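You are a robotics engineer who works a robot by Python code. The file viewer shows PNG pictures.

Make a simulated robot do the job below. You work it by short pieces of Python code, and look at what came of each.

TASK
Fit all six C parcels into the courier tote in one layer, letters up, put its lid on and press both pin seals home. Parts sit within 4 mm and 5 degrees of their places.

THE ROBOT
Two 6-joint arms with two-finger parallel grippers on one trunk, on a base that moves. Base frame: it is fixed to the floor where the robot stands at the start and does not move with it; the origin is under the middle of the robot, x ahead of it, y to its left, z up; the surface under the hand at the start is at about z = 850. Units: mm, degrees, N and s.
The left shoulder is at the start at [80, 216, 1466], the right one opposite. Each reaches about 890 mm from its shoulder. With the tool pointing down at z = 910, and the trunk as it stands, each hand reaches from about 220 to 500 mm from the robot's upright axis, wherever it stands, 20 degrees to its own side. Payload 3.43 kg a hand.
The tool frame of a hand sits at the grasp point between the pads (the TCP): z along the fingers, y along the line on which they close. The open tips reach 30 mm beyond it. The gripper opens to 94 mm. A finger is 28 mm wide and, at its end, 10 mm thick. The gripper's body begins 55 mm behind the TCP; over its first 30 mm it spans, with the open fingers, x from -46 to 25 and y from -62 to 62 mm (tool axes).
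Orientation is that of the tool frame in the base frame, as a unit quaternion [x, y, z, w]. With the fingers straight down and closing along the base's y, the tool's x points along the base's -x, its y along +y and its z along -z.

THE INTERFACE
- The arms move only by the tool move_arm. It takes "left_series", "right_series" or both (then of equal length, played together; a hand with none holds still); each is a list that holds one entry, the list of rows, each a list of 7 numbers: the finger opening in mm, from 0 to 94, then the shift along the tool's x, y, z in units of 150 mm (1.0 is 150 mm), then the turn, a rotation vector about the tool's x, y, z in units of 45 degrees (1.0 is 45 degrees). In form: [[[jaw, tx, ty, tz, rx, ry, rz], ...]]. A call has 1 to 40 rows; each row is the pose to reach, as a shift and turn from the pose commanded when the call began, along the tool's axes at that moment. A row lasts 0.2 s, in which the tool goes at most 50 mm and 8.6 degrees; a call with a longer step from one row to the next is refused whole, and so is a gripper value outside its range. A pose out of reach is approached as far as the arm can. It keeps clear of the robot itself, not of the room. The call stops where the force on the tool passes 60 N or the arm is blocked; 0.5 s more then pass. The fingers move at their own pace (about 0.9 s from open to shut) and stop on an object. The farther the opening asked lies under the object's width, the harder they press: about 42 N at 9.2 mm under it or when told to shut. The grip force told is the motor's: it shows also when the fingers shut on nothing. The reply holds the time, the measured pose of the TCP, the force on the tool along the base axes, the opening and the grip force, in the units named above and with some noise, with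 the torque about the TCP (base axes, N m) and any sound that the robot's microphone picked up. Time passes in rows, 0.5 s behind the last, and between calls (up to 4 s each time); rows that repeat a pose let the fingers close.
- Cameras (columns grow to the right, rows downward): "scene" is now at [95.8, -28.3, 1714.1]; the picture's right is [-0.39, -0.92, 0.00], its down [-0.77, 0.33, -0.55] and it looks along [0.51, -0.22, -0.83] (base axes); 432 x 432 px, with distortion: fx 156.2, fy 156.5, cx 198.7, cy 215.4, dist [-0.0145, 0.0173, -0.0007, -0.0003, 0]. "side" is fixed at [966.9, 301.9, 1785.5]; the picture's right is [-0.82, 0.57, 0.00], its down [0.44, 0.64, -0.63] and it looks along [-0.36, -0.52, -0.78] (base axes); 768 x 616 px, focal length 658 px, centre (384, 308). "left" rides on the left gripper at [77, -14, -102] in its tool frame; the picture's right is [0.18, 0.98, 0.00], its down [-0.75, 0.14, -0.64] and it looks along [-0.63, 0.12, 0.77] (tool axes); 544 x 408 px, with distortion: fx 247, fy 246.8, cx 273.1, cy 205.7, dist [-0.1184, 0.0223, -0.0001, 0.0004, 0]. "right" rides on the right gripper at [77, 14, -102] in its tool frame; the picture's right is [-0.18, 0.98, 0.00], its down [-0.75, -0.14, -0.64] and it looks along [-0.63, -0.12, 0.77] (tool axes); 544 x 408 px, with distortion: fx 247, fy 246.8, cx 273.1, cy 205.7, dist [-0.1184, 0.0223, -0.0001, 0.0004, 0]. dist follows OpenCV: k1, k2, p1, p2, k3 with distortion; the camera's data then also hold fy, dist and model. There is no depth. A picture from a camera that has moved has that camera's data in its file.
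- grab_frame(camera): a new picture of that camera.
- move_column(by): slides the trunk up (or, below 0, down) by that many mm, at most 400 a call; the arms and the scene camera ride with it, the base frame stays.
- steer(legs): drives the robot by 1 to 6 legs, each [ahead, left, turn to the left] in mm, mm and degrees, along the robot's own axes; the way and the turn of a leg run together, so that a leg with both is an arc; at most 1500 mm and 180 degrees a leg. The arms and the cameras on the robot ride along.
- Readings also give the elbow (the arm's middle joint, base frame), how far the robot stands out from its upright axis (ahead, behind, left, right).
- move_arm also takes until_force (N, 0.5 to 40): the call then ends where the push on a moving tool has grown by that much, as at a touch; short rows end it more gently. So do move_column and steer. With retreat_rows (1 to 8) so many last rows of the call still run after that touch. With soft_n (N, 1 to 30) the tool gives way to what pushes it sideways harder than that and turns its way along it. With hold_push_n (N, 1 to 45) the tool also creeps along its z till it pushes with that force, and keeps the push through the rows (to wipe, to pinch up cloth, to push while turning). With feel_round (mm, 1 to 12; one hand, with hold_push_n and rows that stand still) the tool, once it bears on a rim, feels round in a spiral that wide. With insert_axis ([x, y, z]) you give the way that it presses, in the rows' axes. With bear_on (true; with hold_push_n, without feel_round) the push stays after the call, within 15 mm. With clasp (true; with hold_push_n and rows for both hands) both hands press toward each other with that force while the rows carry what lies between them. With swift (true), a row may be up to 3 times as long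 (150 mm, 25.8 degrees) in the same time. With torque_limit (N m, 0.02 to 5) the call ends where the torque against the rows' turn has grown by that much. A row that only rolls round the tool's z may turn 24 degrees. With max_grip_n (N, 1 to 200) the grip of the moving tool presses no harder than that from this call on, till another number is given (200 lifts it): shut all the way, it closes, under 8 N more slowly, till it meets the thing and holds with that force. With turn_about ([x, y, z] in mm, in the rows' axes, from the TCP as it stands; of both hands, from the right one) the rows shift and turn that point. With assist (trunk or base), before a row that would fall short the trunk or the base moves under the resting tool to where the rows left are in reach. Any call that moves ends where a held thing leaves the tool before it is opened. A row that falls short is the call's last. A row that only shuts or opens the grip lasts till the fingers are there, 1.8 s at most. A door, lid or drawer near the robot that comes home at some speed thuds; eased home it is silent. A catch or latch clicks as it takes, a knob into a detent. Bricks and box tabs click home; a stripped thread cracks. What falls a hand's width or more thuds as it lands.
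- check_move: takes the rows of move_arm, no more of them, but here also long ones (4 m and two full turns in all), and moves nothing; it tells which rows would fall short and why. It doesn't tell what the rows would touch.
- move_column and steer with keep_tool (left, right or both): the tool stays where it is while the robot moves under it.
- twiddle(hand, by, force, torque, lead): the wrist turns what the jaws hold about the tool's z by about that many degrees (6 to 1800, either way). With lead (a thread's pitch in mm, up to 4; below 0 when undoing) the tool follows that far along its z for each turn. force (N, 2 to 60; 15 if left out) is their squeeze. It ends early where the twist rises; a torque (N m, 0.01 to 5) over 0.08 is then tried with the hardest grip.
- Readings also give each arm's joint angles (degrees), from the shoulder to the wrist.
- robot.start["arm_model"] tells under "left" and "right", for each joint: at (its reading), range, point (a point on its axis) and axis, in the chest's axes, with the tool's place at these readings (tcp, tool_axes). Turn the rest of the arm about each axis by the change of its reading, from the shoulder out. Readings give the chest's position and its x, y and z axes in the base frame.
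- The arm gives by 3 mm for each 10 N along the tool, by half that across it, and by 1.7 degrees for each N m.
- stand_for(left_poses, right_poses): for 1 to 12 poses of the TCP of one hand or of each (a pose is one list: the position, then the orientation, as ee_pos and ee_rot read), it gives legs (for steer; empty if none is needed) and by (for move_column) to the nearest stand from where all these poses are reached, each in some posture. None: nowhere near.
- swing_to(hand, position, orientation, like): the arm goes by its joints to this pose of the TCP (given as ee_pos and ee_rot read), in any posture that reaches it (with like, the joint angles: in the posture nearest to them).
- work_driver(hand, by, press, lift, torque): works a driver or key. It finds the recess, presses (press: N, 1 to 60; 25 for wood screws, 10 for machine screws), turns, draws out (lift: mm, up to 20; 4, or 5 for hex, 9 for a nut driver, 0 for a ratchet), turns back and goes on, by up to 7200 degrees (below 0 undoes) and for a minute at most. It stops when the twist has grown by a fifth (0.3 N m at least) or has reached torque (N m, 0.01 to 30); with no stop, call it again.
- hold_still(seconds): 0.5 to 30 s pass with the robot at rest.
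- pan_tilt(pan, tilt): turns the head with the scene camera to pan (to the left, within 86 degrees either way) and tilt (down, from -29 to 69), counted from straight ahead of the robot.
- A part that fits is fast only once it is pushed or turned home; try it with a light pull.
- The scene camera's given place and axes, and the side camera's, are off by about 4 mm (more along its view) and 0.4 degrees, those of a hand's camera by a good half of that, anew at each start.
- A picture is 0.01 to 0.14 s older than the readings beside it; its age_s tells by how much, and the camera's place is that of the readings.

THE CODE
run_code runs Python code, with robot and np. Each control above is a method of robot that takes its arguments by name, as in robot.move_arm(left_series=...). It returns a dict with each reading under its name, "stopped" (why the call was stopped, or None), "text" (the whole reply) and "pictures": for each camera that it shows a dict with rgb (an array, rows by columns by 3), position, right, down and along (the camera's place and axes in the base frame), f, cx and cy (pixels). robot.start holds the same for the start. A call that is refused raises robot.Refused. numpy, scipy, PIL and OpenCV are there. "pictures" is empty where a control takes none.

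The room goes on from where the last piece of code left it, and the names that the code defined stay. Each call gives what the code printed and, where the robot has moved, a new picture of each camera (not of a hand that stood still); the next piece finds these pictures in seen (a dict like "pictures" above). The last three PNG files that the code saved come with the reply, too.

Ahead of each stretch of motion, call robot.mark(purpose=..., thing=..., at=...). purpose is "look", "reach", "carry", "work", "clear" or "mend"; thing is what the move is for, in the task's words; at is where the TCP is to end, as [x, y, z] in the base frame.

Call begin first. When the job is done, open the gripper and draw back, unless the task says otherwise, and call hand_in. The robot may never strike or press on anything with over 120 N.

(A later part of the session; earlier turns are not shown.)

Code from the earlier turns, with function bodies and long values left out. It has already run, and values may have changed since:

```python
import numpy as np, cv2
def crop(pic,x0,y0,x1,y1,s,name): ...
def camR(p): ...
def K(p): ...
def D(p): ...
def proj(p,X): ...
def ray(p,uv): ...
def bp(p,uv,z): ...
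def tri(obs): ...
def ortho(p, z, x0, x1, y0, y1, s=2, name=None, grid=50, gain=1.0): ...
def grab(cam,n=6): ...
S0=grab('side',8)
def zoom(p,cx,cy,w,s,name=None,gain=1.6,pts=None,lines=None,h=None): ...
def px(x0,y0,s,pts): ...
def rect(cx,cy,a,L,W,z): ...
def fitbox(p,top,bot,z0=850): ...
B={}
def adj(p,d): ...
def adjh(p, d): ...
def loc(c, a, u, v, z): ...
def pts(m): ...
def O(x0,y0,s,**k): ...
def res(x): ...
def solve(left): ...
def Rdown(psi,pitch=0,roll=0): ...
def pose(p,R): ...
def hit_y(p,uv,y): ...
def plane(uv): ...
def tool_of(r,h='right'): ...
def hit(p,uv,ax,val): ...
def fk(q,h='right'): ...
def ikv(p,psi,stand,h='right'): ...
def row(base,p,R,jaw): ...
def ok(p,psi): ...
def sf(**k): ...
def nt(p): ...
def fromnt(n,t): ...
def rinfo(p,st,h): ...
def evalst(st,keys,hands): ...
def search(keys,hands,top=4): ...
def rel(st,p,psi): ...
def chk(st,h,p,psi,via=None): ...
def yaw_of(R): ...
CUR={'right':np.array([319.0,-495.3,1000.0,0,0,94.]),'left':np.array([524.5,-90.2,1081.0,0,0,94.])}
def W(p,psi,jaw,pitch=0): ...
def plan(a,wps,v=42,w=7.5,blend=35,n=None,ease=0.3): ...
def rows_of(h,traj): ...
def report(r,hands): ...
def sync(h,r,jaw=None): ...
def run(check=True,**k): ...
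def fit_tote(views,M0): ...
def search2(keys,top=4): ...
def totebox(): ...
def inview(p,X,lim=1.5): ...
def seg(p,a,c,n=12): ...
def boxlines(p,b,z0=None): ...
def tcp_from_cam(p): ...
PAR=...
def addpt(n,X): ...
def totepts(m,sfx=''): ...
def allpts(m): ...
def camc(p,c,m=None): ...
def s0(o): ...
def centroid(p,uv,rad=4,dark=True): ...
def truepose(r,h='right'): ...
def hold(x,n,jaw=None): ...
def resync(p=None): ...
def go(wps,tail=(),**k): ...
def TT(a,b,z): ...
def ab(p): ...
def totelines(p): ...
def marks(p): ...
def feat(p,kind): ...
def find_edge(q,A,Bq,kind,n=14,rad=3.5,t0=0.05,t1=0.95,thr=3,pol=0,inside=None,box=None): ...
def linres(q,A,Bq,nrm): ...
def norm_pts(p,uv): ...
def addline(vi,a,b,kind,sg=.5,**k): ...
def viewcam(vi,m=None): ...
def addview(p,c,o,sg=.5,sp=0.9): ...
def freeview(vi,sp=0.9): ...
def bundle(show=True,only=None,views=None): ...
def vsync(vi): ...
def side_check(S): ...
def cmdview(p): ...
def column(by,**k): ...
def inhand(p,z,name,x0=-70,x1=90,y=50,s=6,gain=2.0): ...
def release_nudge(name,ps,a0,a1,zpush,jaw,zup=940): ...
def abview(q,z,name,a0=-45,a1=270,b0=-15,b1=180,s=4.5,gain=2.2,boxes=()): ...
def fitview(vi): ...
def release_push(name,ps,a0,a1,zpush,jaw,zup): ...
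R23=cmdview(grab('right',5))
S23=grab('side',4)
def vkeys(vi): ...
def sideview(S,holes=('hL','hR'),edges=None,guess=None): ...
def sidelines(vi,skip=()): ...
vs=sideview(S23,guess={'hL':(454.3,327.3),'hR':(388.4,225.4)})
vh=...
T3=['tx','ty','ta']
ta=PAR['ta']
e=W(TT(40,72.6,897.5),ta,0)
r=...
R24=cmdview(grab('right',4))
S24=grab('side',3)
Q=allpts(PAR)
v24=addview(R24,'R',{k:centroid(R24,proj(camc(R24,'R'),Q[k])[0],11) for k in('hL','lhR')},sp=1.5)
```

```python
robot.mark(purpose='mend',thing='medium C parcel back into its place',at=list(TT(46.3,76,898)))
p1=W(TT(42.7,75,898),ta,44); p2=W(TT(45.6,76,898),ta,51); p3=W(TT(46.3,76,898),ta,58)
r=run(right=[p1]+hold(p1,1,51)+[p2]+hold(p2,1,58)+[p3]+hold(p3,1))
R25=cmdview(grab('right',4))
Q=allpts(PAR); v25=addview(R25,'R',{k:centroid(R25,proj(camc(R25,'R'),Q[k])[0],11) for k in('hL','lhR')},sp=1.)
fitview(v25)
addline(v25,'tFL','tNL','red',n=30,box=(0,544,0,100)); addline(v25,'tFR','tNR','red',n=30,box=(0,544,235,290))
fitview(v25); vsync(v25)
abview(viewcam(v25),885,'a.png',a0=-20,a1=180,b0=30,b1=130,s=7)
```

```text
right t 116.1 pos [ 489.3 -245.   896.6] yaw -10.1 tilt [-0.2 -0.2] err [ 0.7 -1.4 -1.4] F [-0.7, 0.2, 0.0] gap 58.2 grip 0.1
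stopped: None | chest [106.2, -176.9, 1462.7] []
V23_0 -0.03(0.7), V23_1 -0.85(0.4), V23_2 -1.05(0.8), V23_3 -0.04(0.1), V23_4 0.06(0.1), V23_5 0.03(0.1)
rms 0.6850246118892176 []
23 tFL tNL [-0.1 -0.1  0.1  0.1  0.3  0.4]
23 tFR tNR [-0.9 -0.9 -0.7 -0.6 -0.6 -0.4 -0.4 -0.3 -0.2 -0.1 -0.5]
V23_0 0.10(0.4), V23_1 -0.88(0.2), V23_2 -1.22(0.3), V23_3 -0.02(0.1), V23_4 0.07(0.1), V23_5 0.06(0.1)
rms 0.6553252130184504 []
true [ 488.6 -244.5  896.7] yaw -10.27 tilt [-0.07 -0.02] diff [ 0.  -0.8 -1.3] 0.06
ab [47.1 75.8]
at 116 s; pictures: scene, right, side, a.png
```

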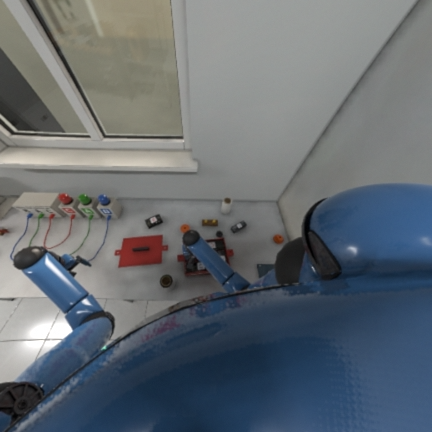

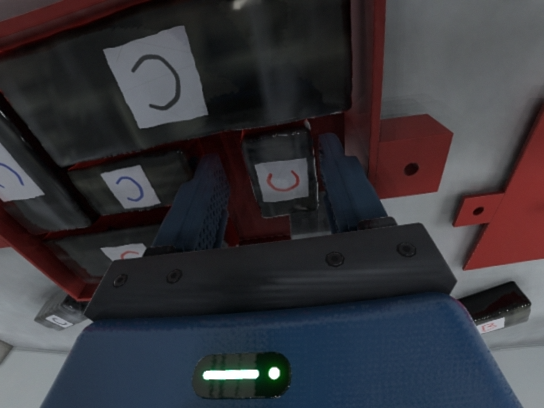

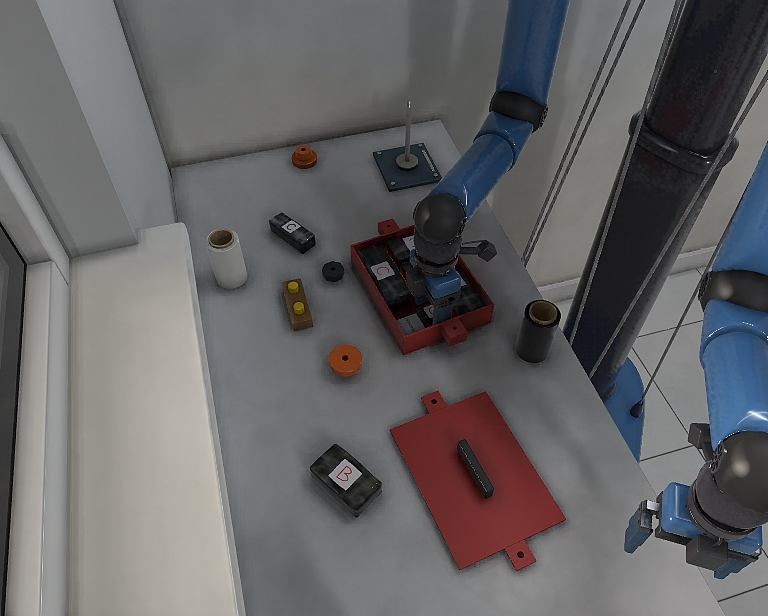

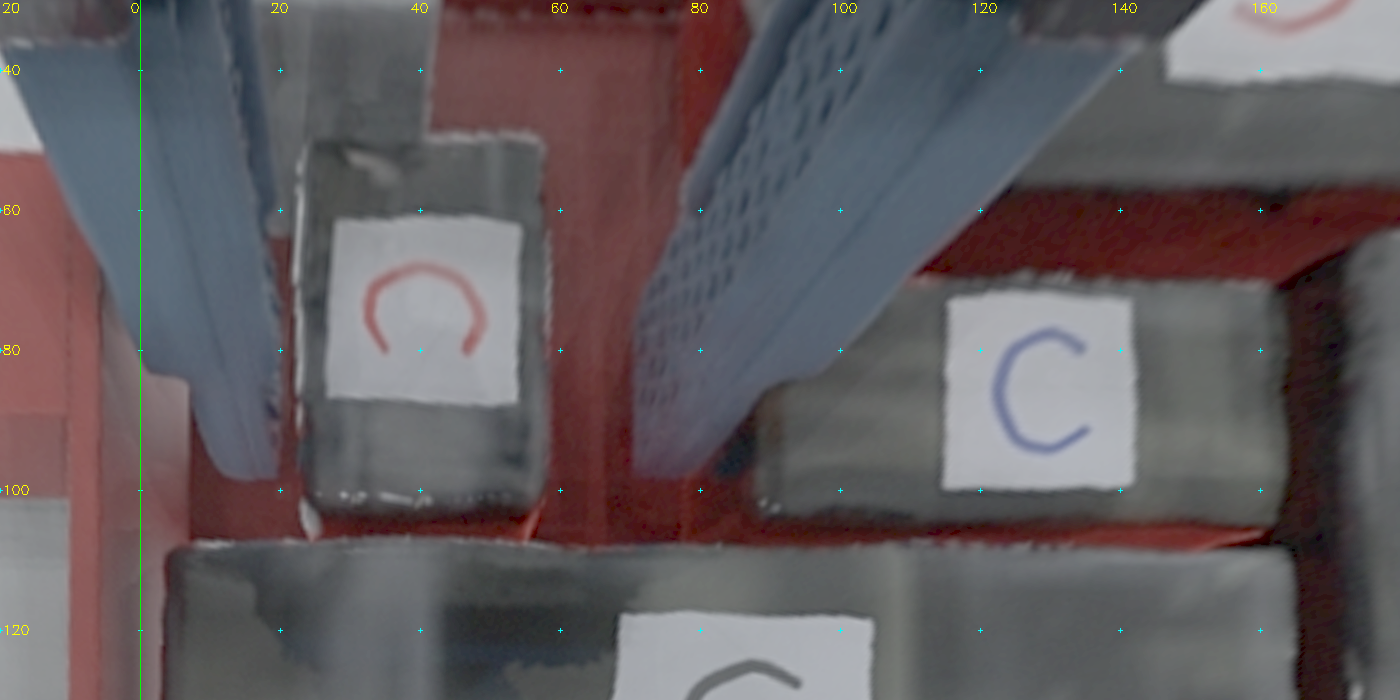

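```python
robot.mark(purpose='clear',thing='smallest C parcel',at=list(TT(73,74,925)))
up=W(TT(46.2,75.8,925),ta,58); top=W(TT(73,74,925),ta,8)
tr=list(plan(CUR['right'],[W(TT(46.2,75.8,900),ta,58),up],v=12,blend=2)); tr+=list(plan(up,[top],n=3))+hold(top,1,0)
r=run(right=tr)
if r['right_finger_gap']<2:
    e=W(TT(49.4,73.5,899),ta,0)
    robot.mark(purpose='work',thing='smallest C parcel flush to the wall',at=list(e[:3]))
    t2=list(plan(CUR['right'],[W(TT(73,74,899),ta,0),W(TT(52.5,73.5,899),ta,0)],v=9,blend=2.5)); t2+=list(plan(t2[-1],[e],n=3))+hold(e,2)
    r=run(right=t2,until_force=6)
R26=cmdview(grab('right',4)); S26=grab('side',3); side_check(S26)
Q=allpts(PAR); v26=addview(R26,'R',{k:centroid(R26,proj(camc(R26,'R'),Q[k])[0],11) for k in('hL','lhR')},sp=1.)
fitview(v26)
addline(v26,'tFL','tNL','red',n=30,box=(0,544,0,100)); addline(v26,'tFR','tNR','red',n=30,box=(0,544,235,290))
fitview(v26); vsync(v26)
abview(viewcam(v26),884,'a.png',a0=-20,a1=180,b0=30,b1=130,s=7)
```

```text
right t 120.3 pos [ 487.3 -270.5  923.6] yaw -10.3 tilt [-0.2  0.2] err [ 1.5 -0.2 -1.4] F [0.7, 0.5, 0.1] gap 0.0 grip 22.5
stopped: None | chest [106.1, -176.9, 1462.7] []
right t 123.5 pos [ 491.3 -247.8  898.3] yaw -10.3 tilt [-0.2  0.1] err [ 0.8 -0.7 -0.7] F [0.8, 0.5, 1.1] gap 0.0 grip 22.5
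stopped: None | chest [106.1, -177.0, 1462.7] ['left_mean force: [-0.34, 0.09, -0.3]', 'right_mean force: [-0.05, 0.01, -0.39]']
tFR tNR [-0.3 -0.4]
tNR tNL [-0.  -0.1 -0.2]
bFR bFL [ 0.1  0.   0.2  0.2  0.3 -2.4]
bFL bNL [0.1 0.1 0.1 0.1 0.2 0. ]
bFL bNL [0.1 0.1 0.1 0.2 0.1 0.1]
hL [-0.36  0.13]
hR [-0.24  0.  ]
V24_0 0.71(0.6), V24_1 -0.78(0.4), V24_2 -0.19(0.7), V24_3 -0.03(0.1), V24_4 0.01(0.1), V24_5 -0.02(0.1)
rms 0.6657702960399623 []
24 tFL tNL [-0.5 -0.5 -0.5 -0.7 -0.6]
24 tFR tNR [-1.9 -1.8 -1.7 -1.6 -1.5 -1.4 -1.3 -1.3 -1.1 -1.1 -1.2  2.8]
V24_0 1.14(0.4), V24_1 -0.57(0.2), V24_2 -0.59(0.3), V24_3 0.00(0.1), V24_4 0.04(0.1), V24_5 -0.02(0.1)
rms 0.7200212655707282 []
true [ 491.5 -247.7  898.4] yaw -10.34 tilt [-0.04  0.  ] diff [ 1.1 -0.6 -0.6] -0.02
ab [49.8 72.4]
at 124 s; pictures: scene, right, side, a.png
```

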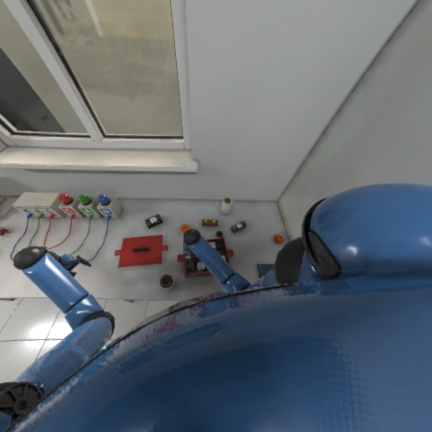

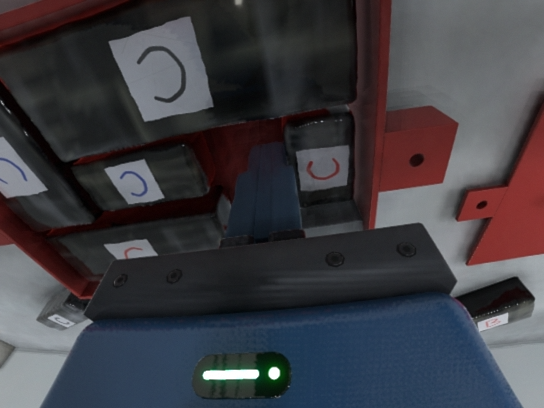

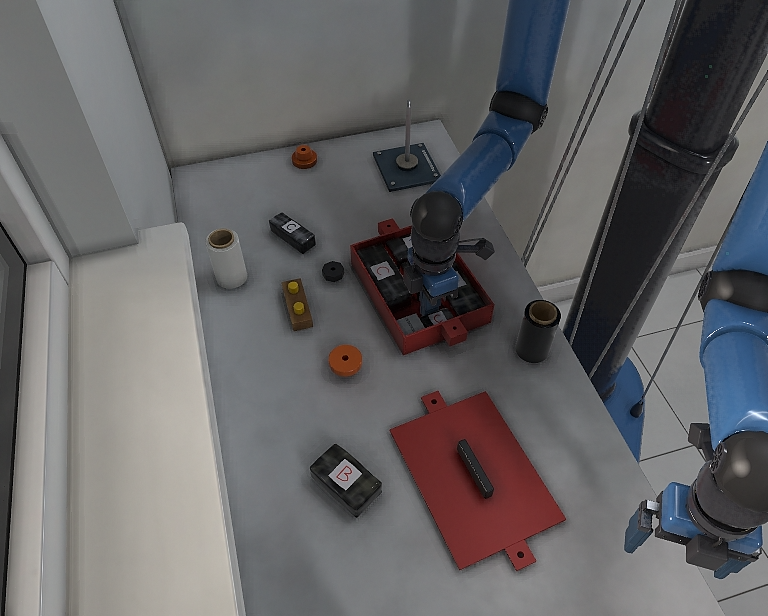

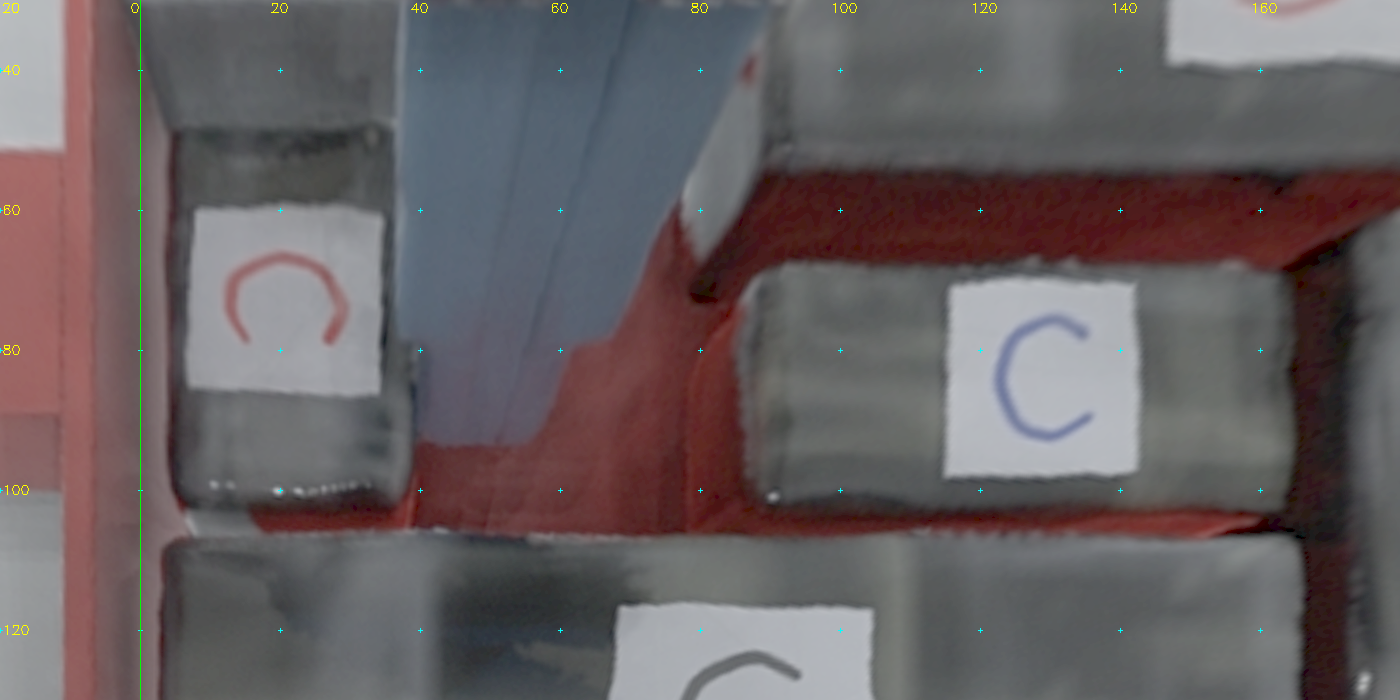

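```python
h=W([588.8,-558.4,945],-77.9,62)
robot.mark(purpose='reach',thing='last C parcel',at=[588.8,-558.4,901])
r=go([W(TT(53.5,72.4,900),ta,0),W(TT(54,72.4,935),ta,0),W(TT(80,60,962),ta-6,10),W([575,-520,960],-70,62),h],blend=[2,12,40,30],tail=hold(h,1))
g_=grab('right',5); print(np.round(tcp_from_cam(g_)[0]-CUR['right'][:3],1)); R27=cmdview(g_); q=camc(R27,'R')
zoom(q,272,130,200,6,'a.png',h=200,lines=boxlines(q,B['P3']),gain=1.8,pts=marks(q))
S27=grab('side',4); abview(camc(S27,'S'),885,'b.png')
```

```text
right t 126.5 pos [ 588.  -555.1  944.6] yaw -77.5 tilt [-0.3  0.1] err [-0.8  3.3 -0.4] F [1.0, 0.3, 0.4] gap 61.9 grip 0.1
stopped: None | chest [106.1, -177.0, 1462.7] []
[0.7 2.6 1.2]
at 126 s; pictures: scene, right, side, a.png, b.png
```

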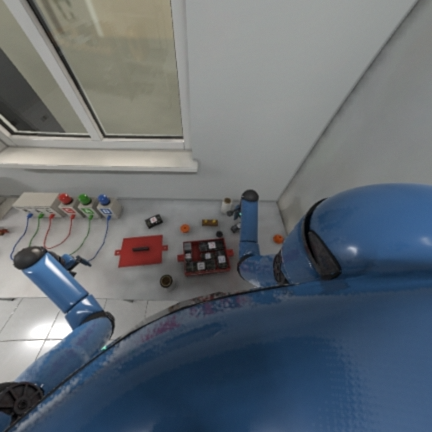

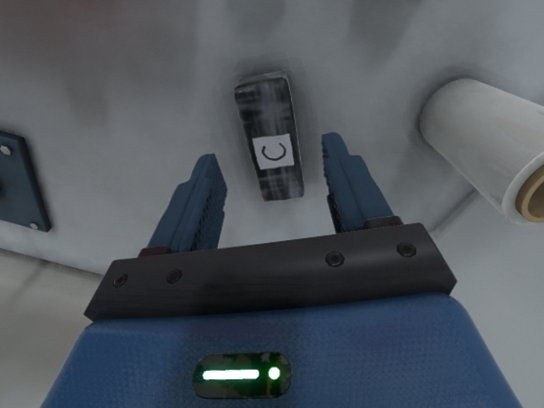

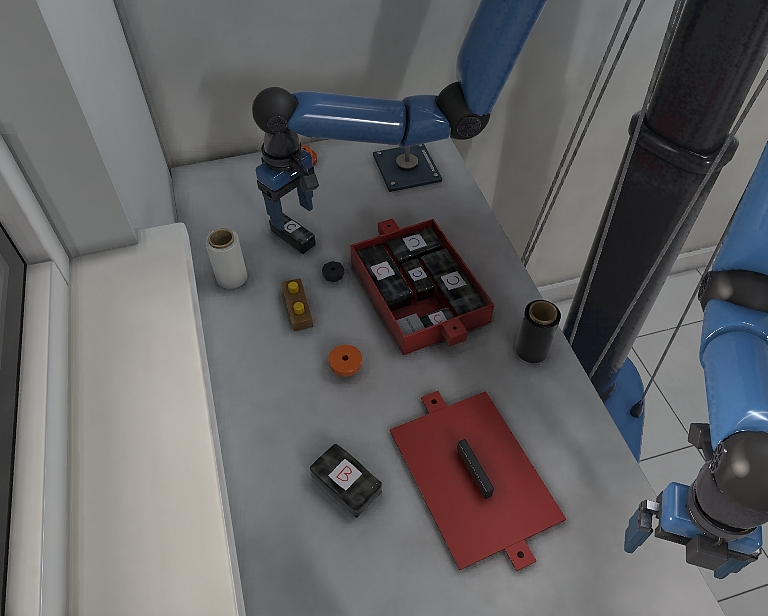

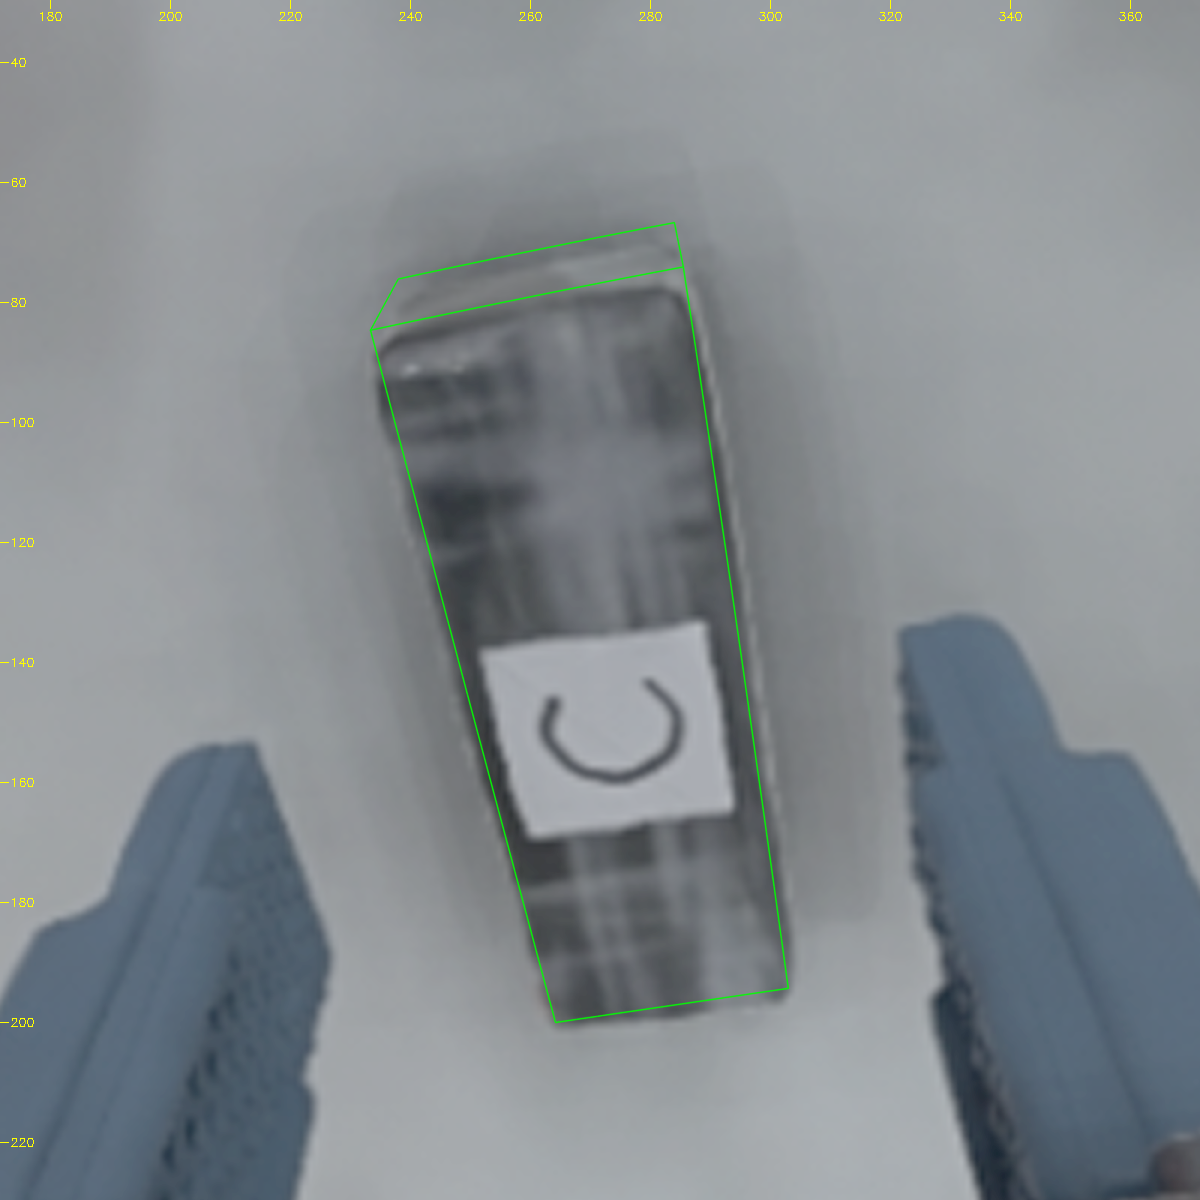

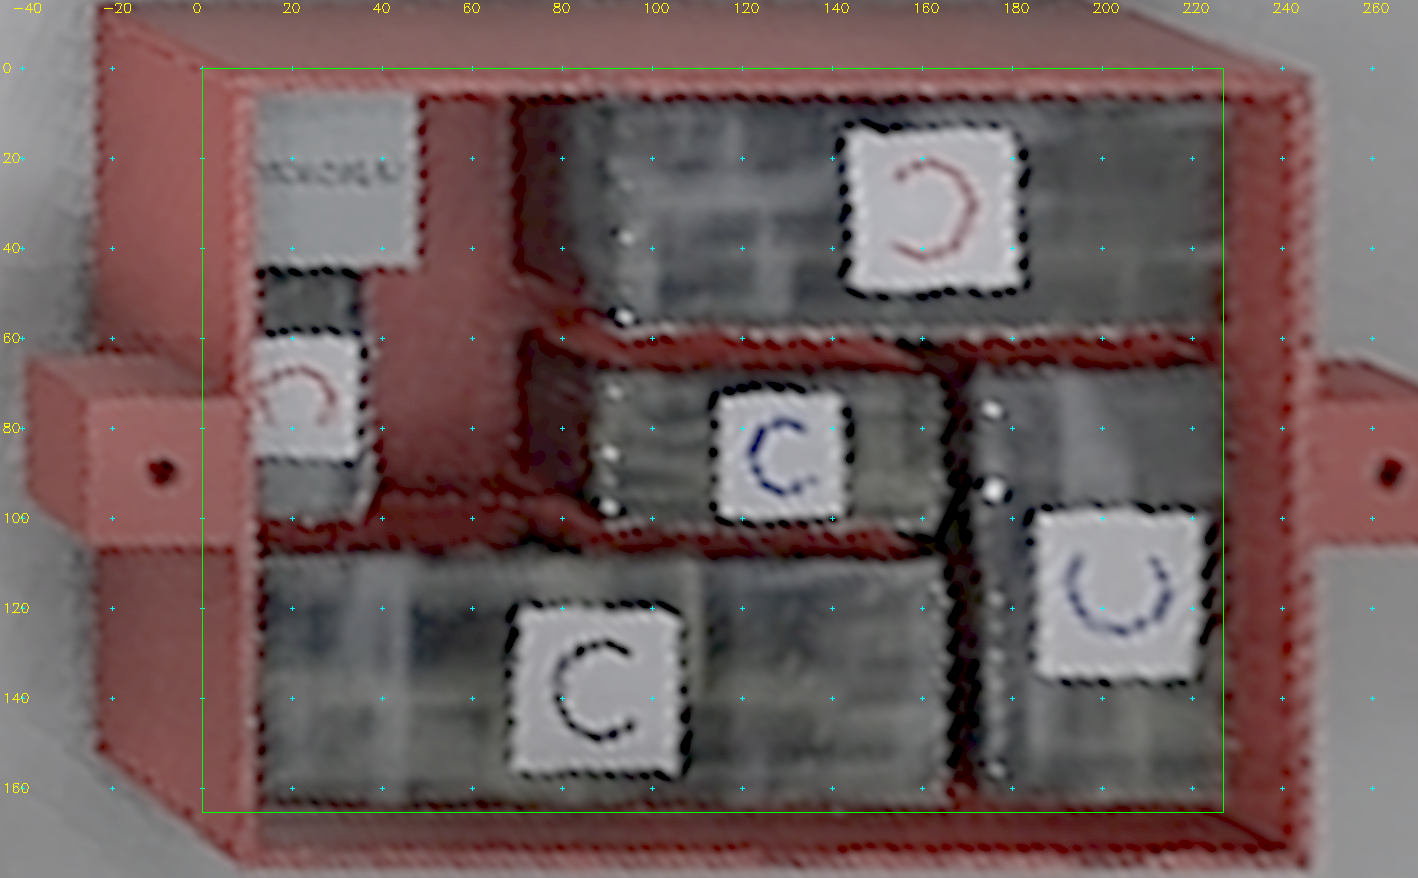

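```python
CUR['right'][:3]+=[0,2.5,0]; R27=cmdview(R27); q=camc(R27,'R')
A_=px(172,30,6,[(480,650),(707,621),(735,811),(528,840)]); B_=px(255,0,4.5,[(249,815),(310,891),(218,945),(150,873)])
C_=px(180,145,8,[(888,710),(968,652),(895,600),(808,657)])
for a,b,c in zip(A_,B_,C_):
    X,e=tri([(q,a),(viewcam(6),b)]); print(np.round(X,1),e, np.round(tri([(q,a),(camc(S0,'S'),c)])[0],1))
print('P3 top corners',np.round(bp(q,px(172,30,6,[(374,345),(686,280),(792,998),(553,1027)]),879),1))
# heights of the packed parcels' labels from two hand views
def lab(v,pts_,a0,b0,s,z):
    X=[TT(a0+u/s,b0+w/s,z) for u,w in pts_]; return X
q25=viewcam(v25); qh=viewcam(vh); qs=camc(S27,'S')
for n,hp,zp,qq,sp_ in [('P4',(20.6,72.9),884,viewcam(v26),(21.5,73.0)),('P6',(129,84.2),884,viewcam(v26),(128.4,85.6))]:
    X,e=tri([(qq,proj(qq,TT(*hp,zp))[0]),(qs,proj(qs,TT(*sp_,885))[0])]); print(n,np.round(ab(X),1),round(X[2],1),e)
X,e=tri([(qh,proj(qh,TT(165.5,19.7,882))[0]),(qs,proj(qs,TT(162.4,31.5,885))[0])]); print('P2',np.round(ab(X),1),round(X[2],1),e)
```

```text
[ 575.  -554.   883.2] [array([-0., -0.]), array([-0.,  0.])] [ 578.7 -578.7  841.4]
[ 601.2 -549.3  883.2] [array([-0.2, -0.5]), array([-0.2,  0.3])] [ 593.6 -530.3  914. ]
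[ 606.4 -574.3  883.9] [array([-0.1, -0.3]), array([-0.1,  0.2])] [ 599.4 -548.2  920.1]
[ 580.3 -580.2  882.6] [array([-0.1, -0.2]), array([-0.1,  0.2])] [ 582.2 -622.5  824.5]
P3 top corners [[ 564.  -520.6  879. ]
 [ 597.1 -513.3  879. ]
 [ 617.6 -607.9  879. ]
 [ 583.6 -614.1  879. ]]
P4 [21.1 73.2] 885.0 [array([-0.6,  0.6]), array([0.2, 0.1])]
P6 [127.6  85.2] 885.9 [array([-0.2,  0.1]), array([0. , 0.1])]
P2 [157.  29.] 891.8 [array([ 0.2, -0.1]), array([-0. , -0.1])]
at 126 s; pictures: none, as the robot has not moved
```

```python
c=CUR['right']; g=W([c[0]+0.3,c[1],899],-78,62)
robot.mark(purpose='reach',thing='last C parcel',at=list(g[:3]))
r=go([g],v=20,tail=hold(g,1)+hold(g,1,0),max_grip_n=20)
R28=cmdview(grab('right',5)); inhand(R28,19,'a.png',x0=-70,x1=60,y=50,s=8)
```

```text
right t 130.1 pos [ 588.4 -557.5  899.1] yaw -78.0 tilt [-0.1  0.1] err [-0.7 -1.6  0.1] F [-0.4, -0.8, 0.8] gap 38.0 grip 20.1
stopped: None | chest [106.1, -177.0, 1462.7] ['left_mean force: [-0.02, 0.06, 0.02]', 'right_mean force: [0.19, -0.02, 0.16]']
at 130 s; pictures: scene, right, side, a.png
```

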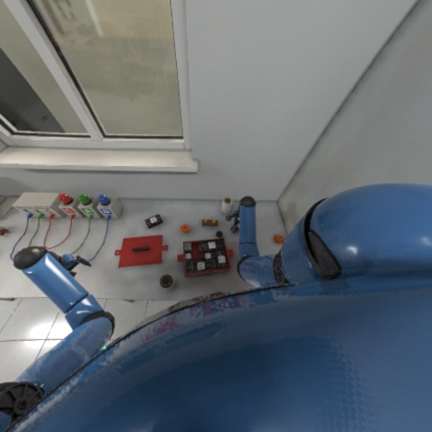

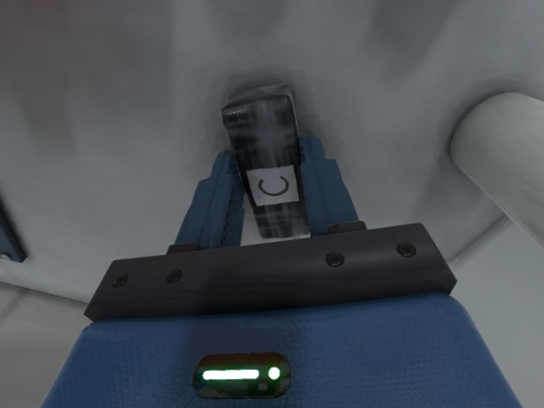

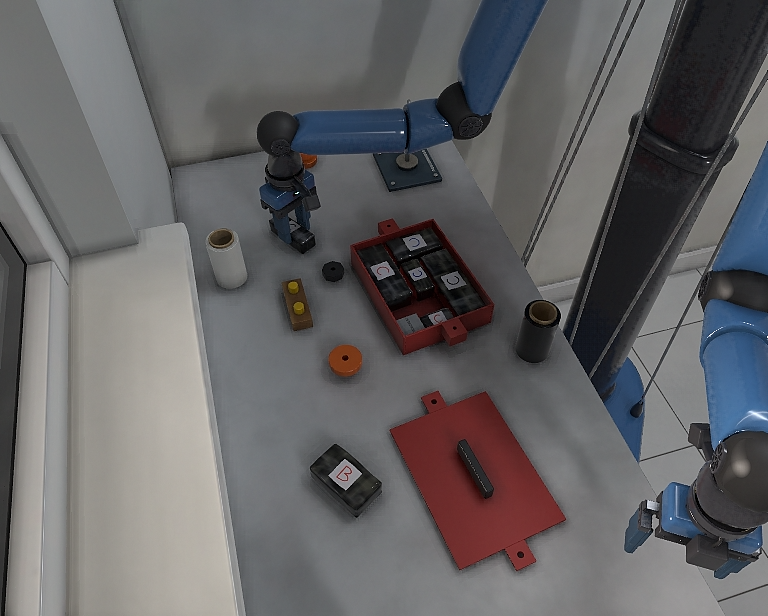

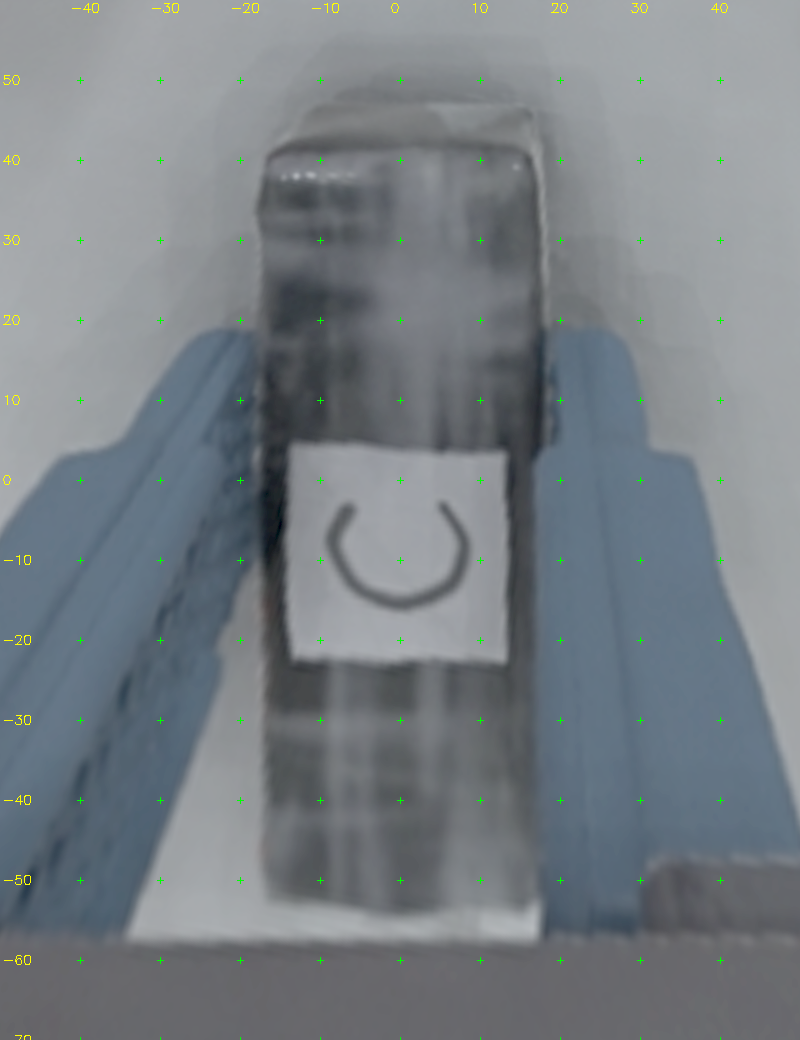

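```python
c=CUR['right'].copy(); h=W(TT(63.3,60.1,956),ta,0)
robot.mark(purpose='carry',thing='last C parcel into the tote',at=list(TT(63.3,60.1,918)))
r=go([W(np.r_[c[:2],972],c[3]+5,0),W(TT(72,58,972),ta-3,0),h],blend=[40,16],tail=hold(h,2))
g_=grab('right',5); print(np.round(tcp_from_cam(g_)[0]-CUR['right'][:3],1)); R29=cmdview(g_); S29=grab('side',3); side_check(S29)
Q=allpts(PAR); v29=addview(R29,'R',{k:centroid(R29,centroid(R29,proj(camc(R29,'R'),Q[k])[0],9),7) for k in('hL','lhR','hR')},sp=1.5)
fitview(v29)
addline(v29,'tFL','tNL','red',n=30,box=(0,544,0,60)); addline(v29,'tFL','tNL','red',n=40,box=(0,544,135,160));addline(v29,'tFR','tNR','red',n=30,box=(0,544,195,235))
fitview(v29); vsync(v29)
q=viewcam(v29); zoom(q,240,135,480,2.9,'a.png',h=270,lines=totelines(q),pts=marks(q),gain=2); inhand(R29,19,'b.png',x0=-70,x1=60,y=50,s=8)
```

```text
right t 133.2 pos [ 501.9 -264.8  956.4] yaw -10.3 tilt [-0.1 -0.2] err [ 0.7 -1.6  0.4] F [0.6, -0.1, -0.6] gap 38.0 grip 19.9
stopped: None | chest [106.2, -176.9, 1462.7] ['left_mean force: [-0.42, 0.33, -0.31]', 'right_mean force: [0.23, 0.08, -0.8]']
[ 1.2 -1.7  1. ]
tNR tNL [-0.  -0.1 -0.2 -0.2]
bFR bFL [ 0.1  0.1  0.2  0.2  0.3 -0.8]
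bFL bNL [0.1 0.1 0.1 0.1 0.2 0.1]
bFL bNL [0.2 0.1 0.1 0.1 0.1 0.1]
hL [-0.35  0.13]
hR [-0.1   0.02]
V25_0 0.20(0.4), V25_1 -2.18(0.6), V25_2 0.55(0.4), V25_3 -0.13(0.1), V25_4 0.02(0.1), V25_5 0.07(0.1)
rms 0.6830621295856812 []
25 tFL tNL [-0.4 -0.5 -0.6 -0.4 -0.6]
25 tFL tNL [-0.4 -0.4 -0.5 -0.5 -0.5]
25 tFR tNR [-0.2 -0.2 -0.2 -0.  -0.1 -0.1 -0.1 -0.1]
V25_0 0.28(0.4), V25_1 -1.86(0.5), V25_2 0.54(0.4), V25_3 -0.16(0.1), V25_4 0.03(0.1), V25_5 0.05(0.1)
rms 0.6525049463205543 []
true [ 501.4 -265.3  956.6] yaw -10.27 tilt [-0.03 -0.16] diff [ 0.3 -2.1  0.6] 0.05
ab [65.3 59.5]
at 133 s; pictures: scene, right, side, a.png, b.png
```

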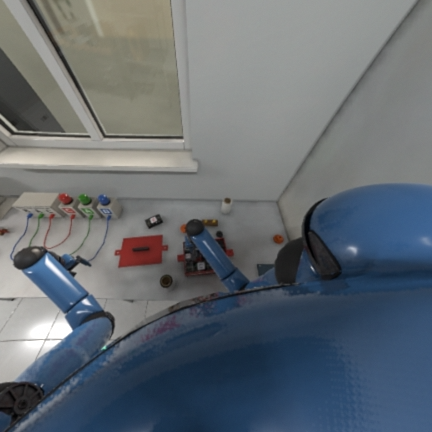

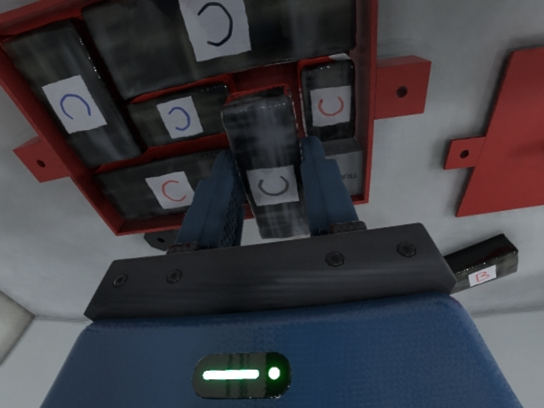

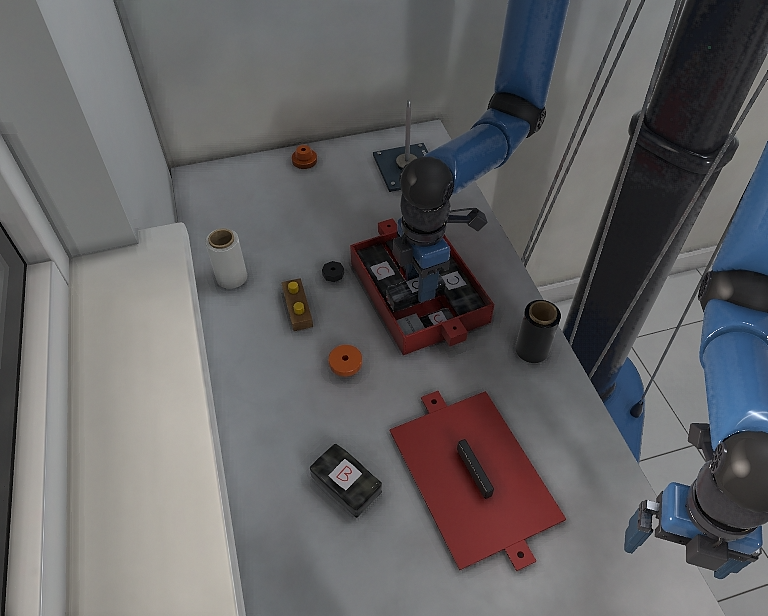

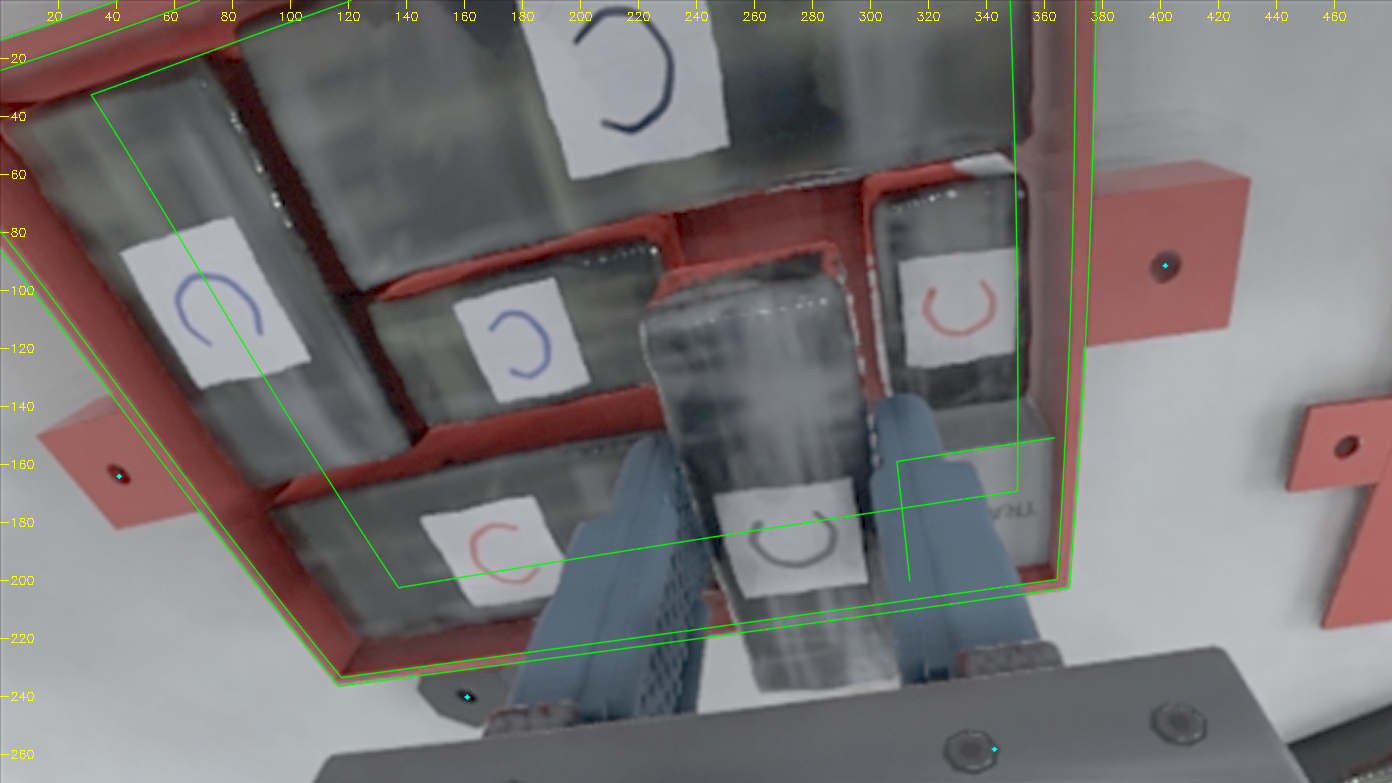

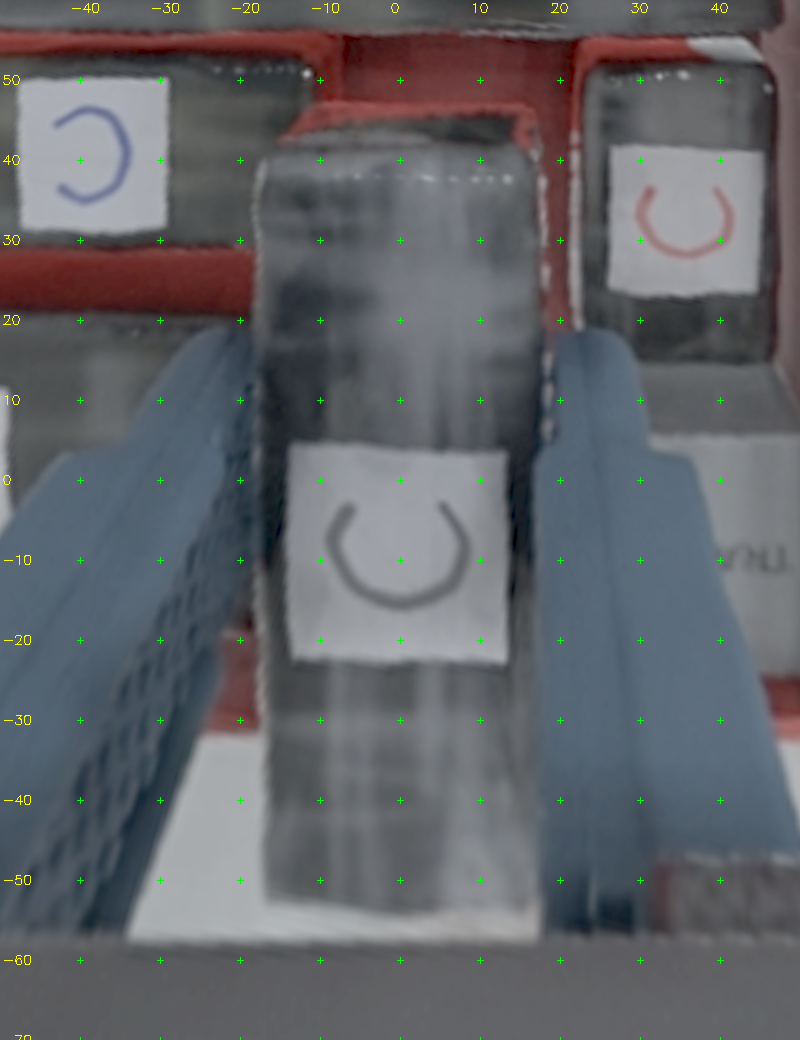

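```python
robot.mark(purpose='carry',thing='last C parcel into the tote',at=list(TT(63,60.2,917)))
tr=list(plan(CUR['right'],[W(TT(63,60.2,953),ta,0),W(TT(63,60.2,925),ta,0)],blend=1.5,v=5))
tr+=[W(TT(63,60.2,z),ta,0) for z in np.arange(923.5,912.9,-1.5)]
r=run(right=tr,until_force=3)
R30=cmdview(grab('right',4)); S30=grab('side',3); side_check(S30)
inhand(R30,19,'a.png',x0=-70,x1=60,y=50,s=8); zoom(S30,420,300,100,9,'b.png',h=100,gain=2)
```

```text
right t 136.3 pos [ 501.3 -262.8  922.5] yaw -10.3 tilt [-0.1 -0.2] err [0.2 0.1 9.5] F [-0.5, -0.5, -0.7] gap 38.0 grip 20.1
stopped: stopped in row 13 (right hand): the force on the tool changed by as much as was asked; the commanded pose now lies on the row's line, as far along as the tool got | chest [106.4, -177.0, 1462.7] []
tNR tNL [-0.2 -0.  -0.2 -0.2]
bFR bFL [ 0.1 -0.   0.3  0.2  0.2 -2.1]
bFL bNL [0.1 0.1 0.1 0.1 0.3 0. ]
bFL bNL [0.3 0.1 0.1 0.2 0.1 0.1]
hL [-0.37  0.15]
hR [-0.14  0.02]
at 136 s; pictures: scene, right, side, a.png, b.png
```

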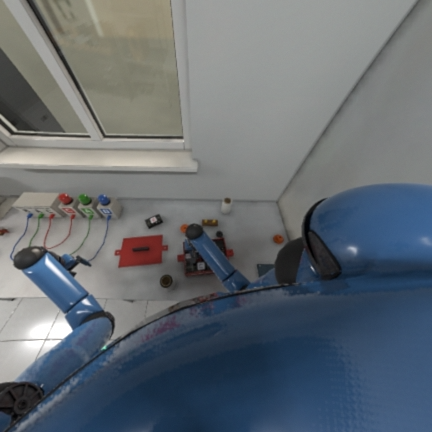

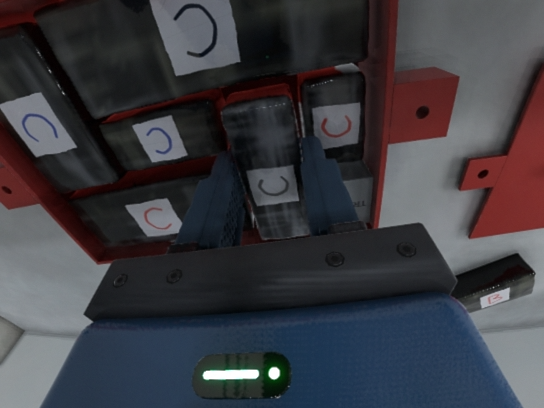

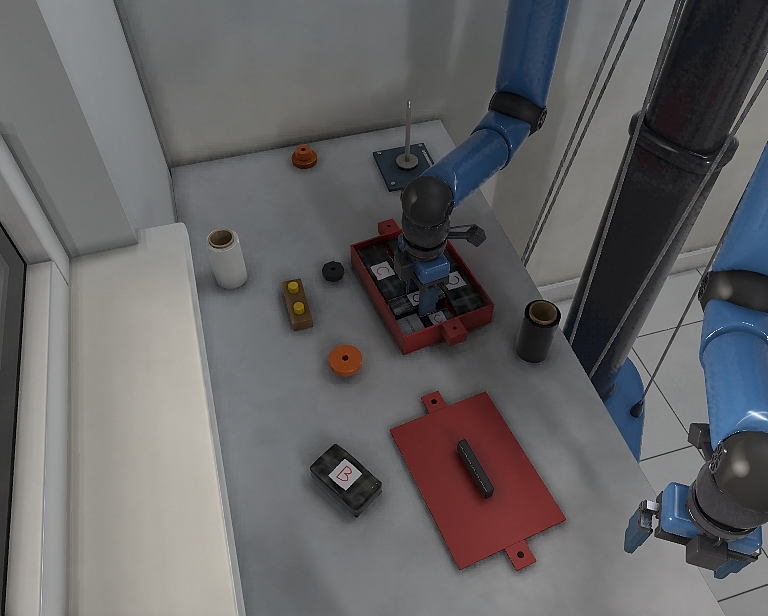

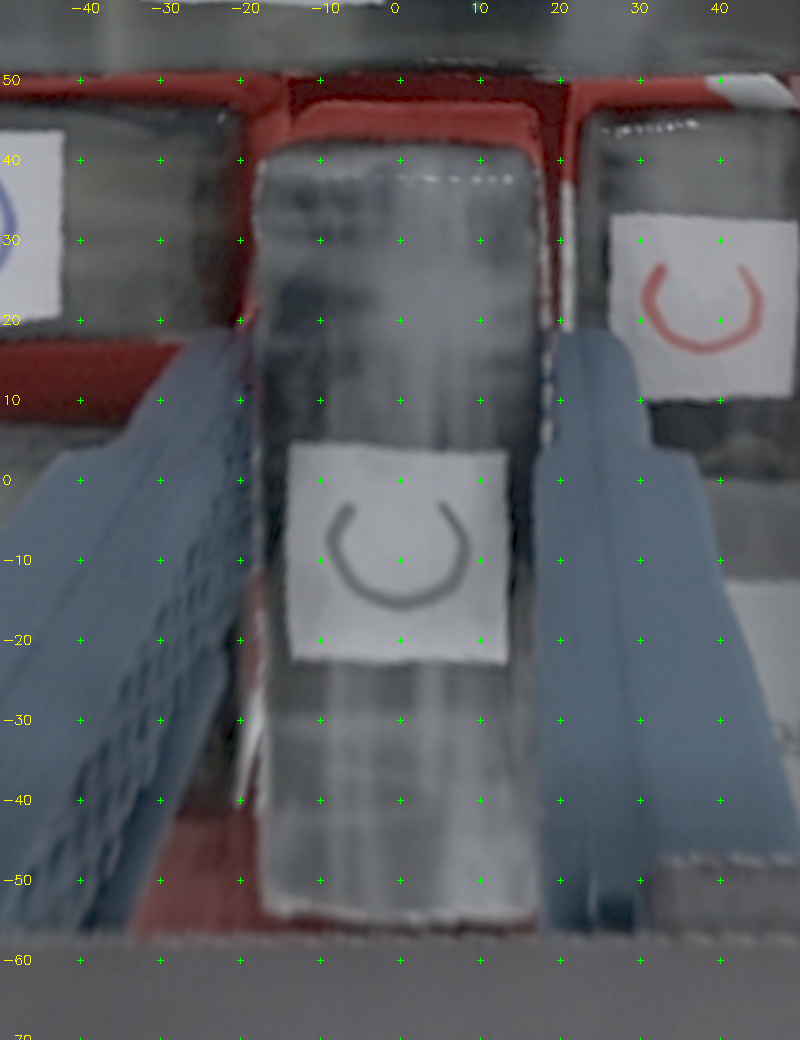

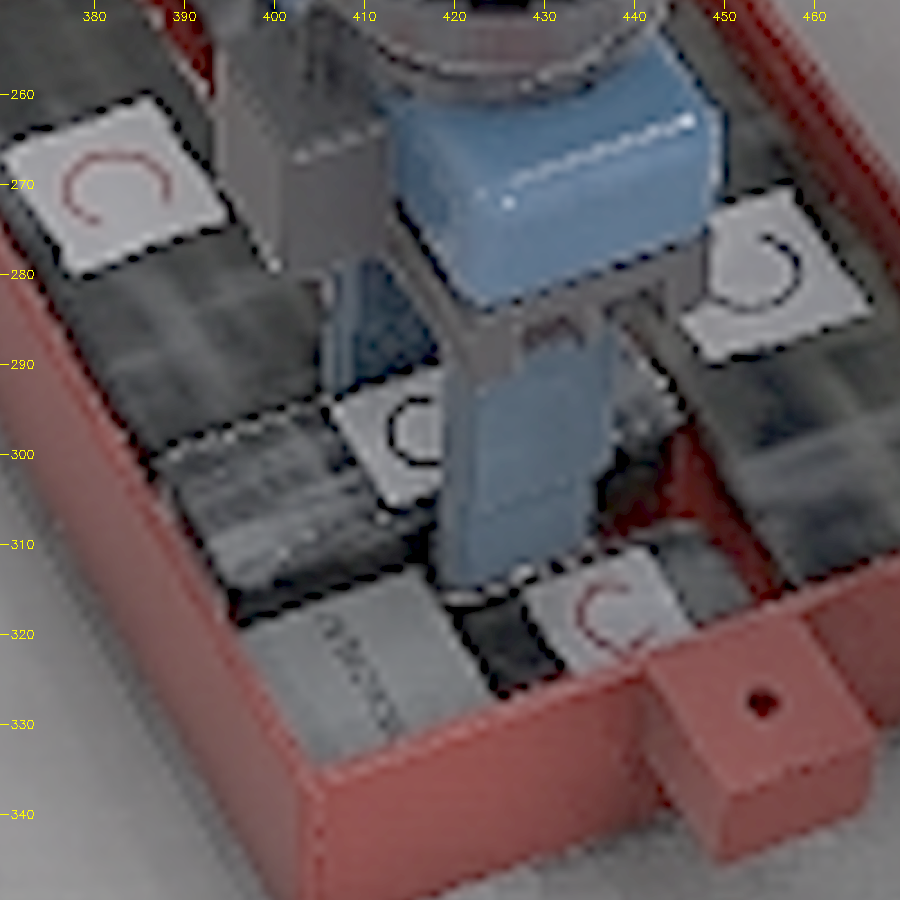

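```python
robot.mark(purpose='clear',thing='last C parcel',at=list(CUR['right'][:3]))
r=go([],tail=hold(CUR['right'],1,47))
print(r['text'][-300:])
R31=cmdview(grab('right',4)); S31=grab('side',3); side_check(S31)
inhand(R31,37,'a.png',x0=-75,x1=70,y=60,s=7); zoom(S31,420,300,100,9,'b.png',h=100,gain=2)
```

```text
right t 137.0 pos [ 501.5 -262.7  922.4] yaw -10.3 tilt [-0.1 -0.2] err [ 0.2  0.1 -0.1] F [0.2, -1.1, 0.4] gap 47.0 grip 0.1
stopped: None | chest [106.2, -176.9, 1462.7] ['left_mean force: [0.03, -0.11, -0.36]', 'right_mean force: [0.3, -0.2, -0.32]']
.0, -200.0]
trunk travel left (down, up): [-794.0, 46.0]
robot x, y, heading: [108.6, -177.9, 6.2]
stands out: [520.0, 404.0, 472.0, 356.0]
chest position: [106.2, -176.9, 1462.7]
chest axes: [[0.9938, 0.1111, -0.0002], [-0.1111, 0.9938, -0.0001], [0.0002, 0.0001, 1.0]]
head pan, tilt: [-23.2, 56.5]
tNR tNL [-0.1 -0.  -0.2 -0.2]
bFR bFL [ 0.1  0.1  0.3  0.2  0.2 -2.2]
bFL bNL [0.1 0.1 0.1 0.2 0.2 0.1]
bFL bNL [0.3 0.1 0.1 0.1 0.1 0.1]
hL [-0.38  0.14]
hR [-0.13  0.02]
at 137 s; pictures: scene, right, side, a.png, b.png
```

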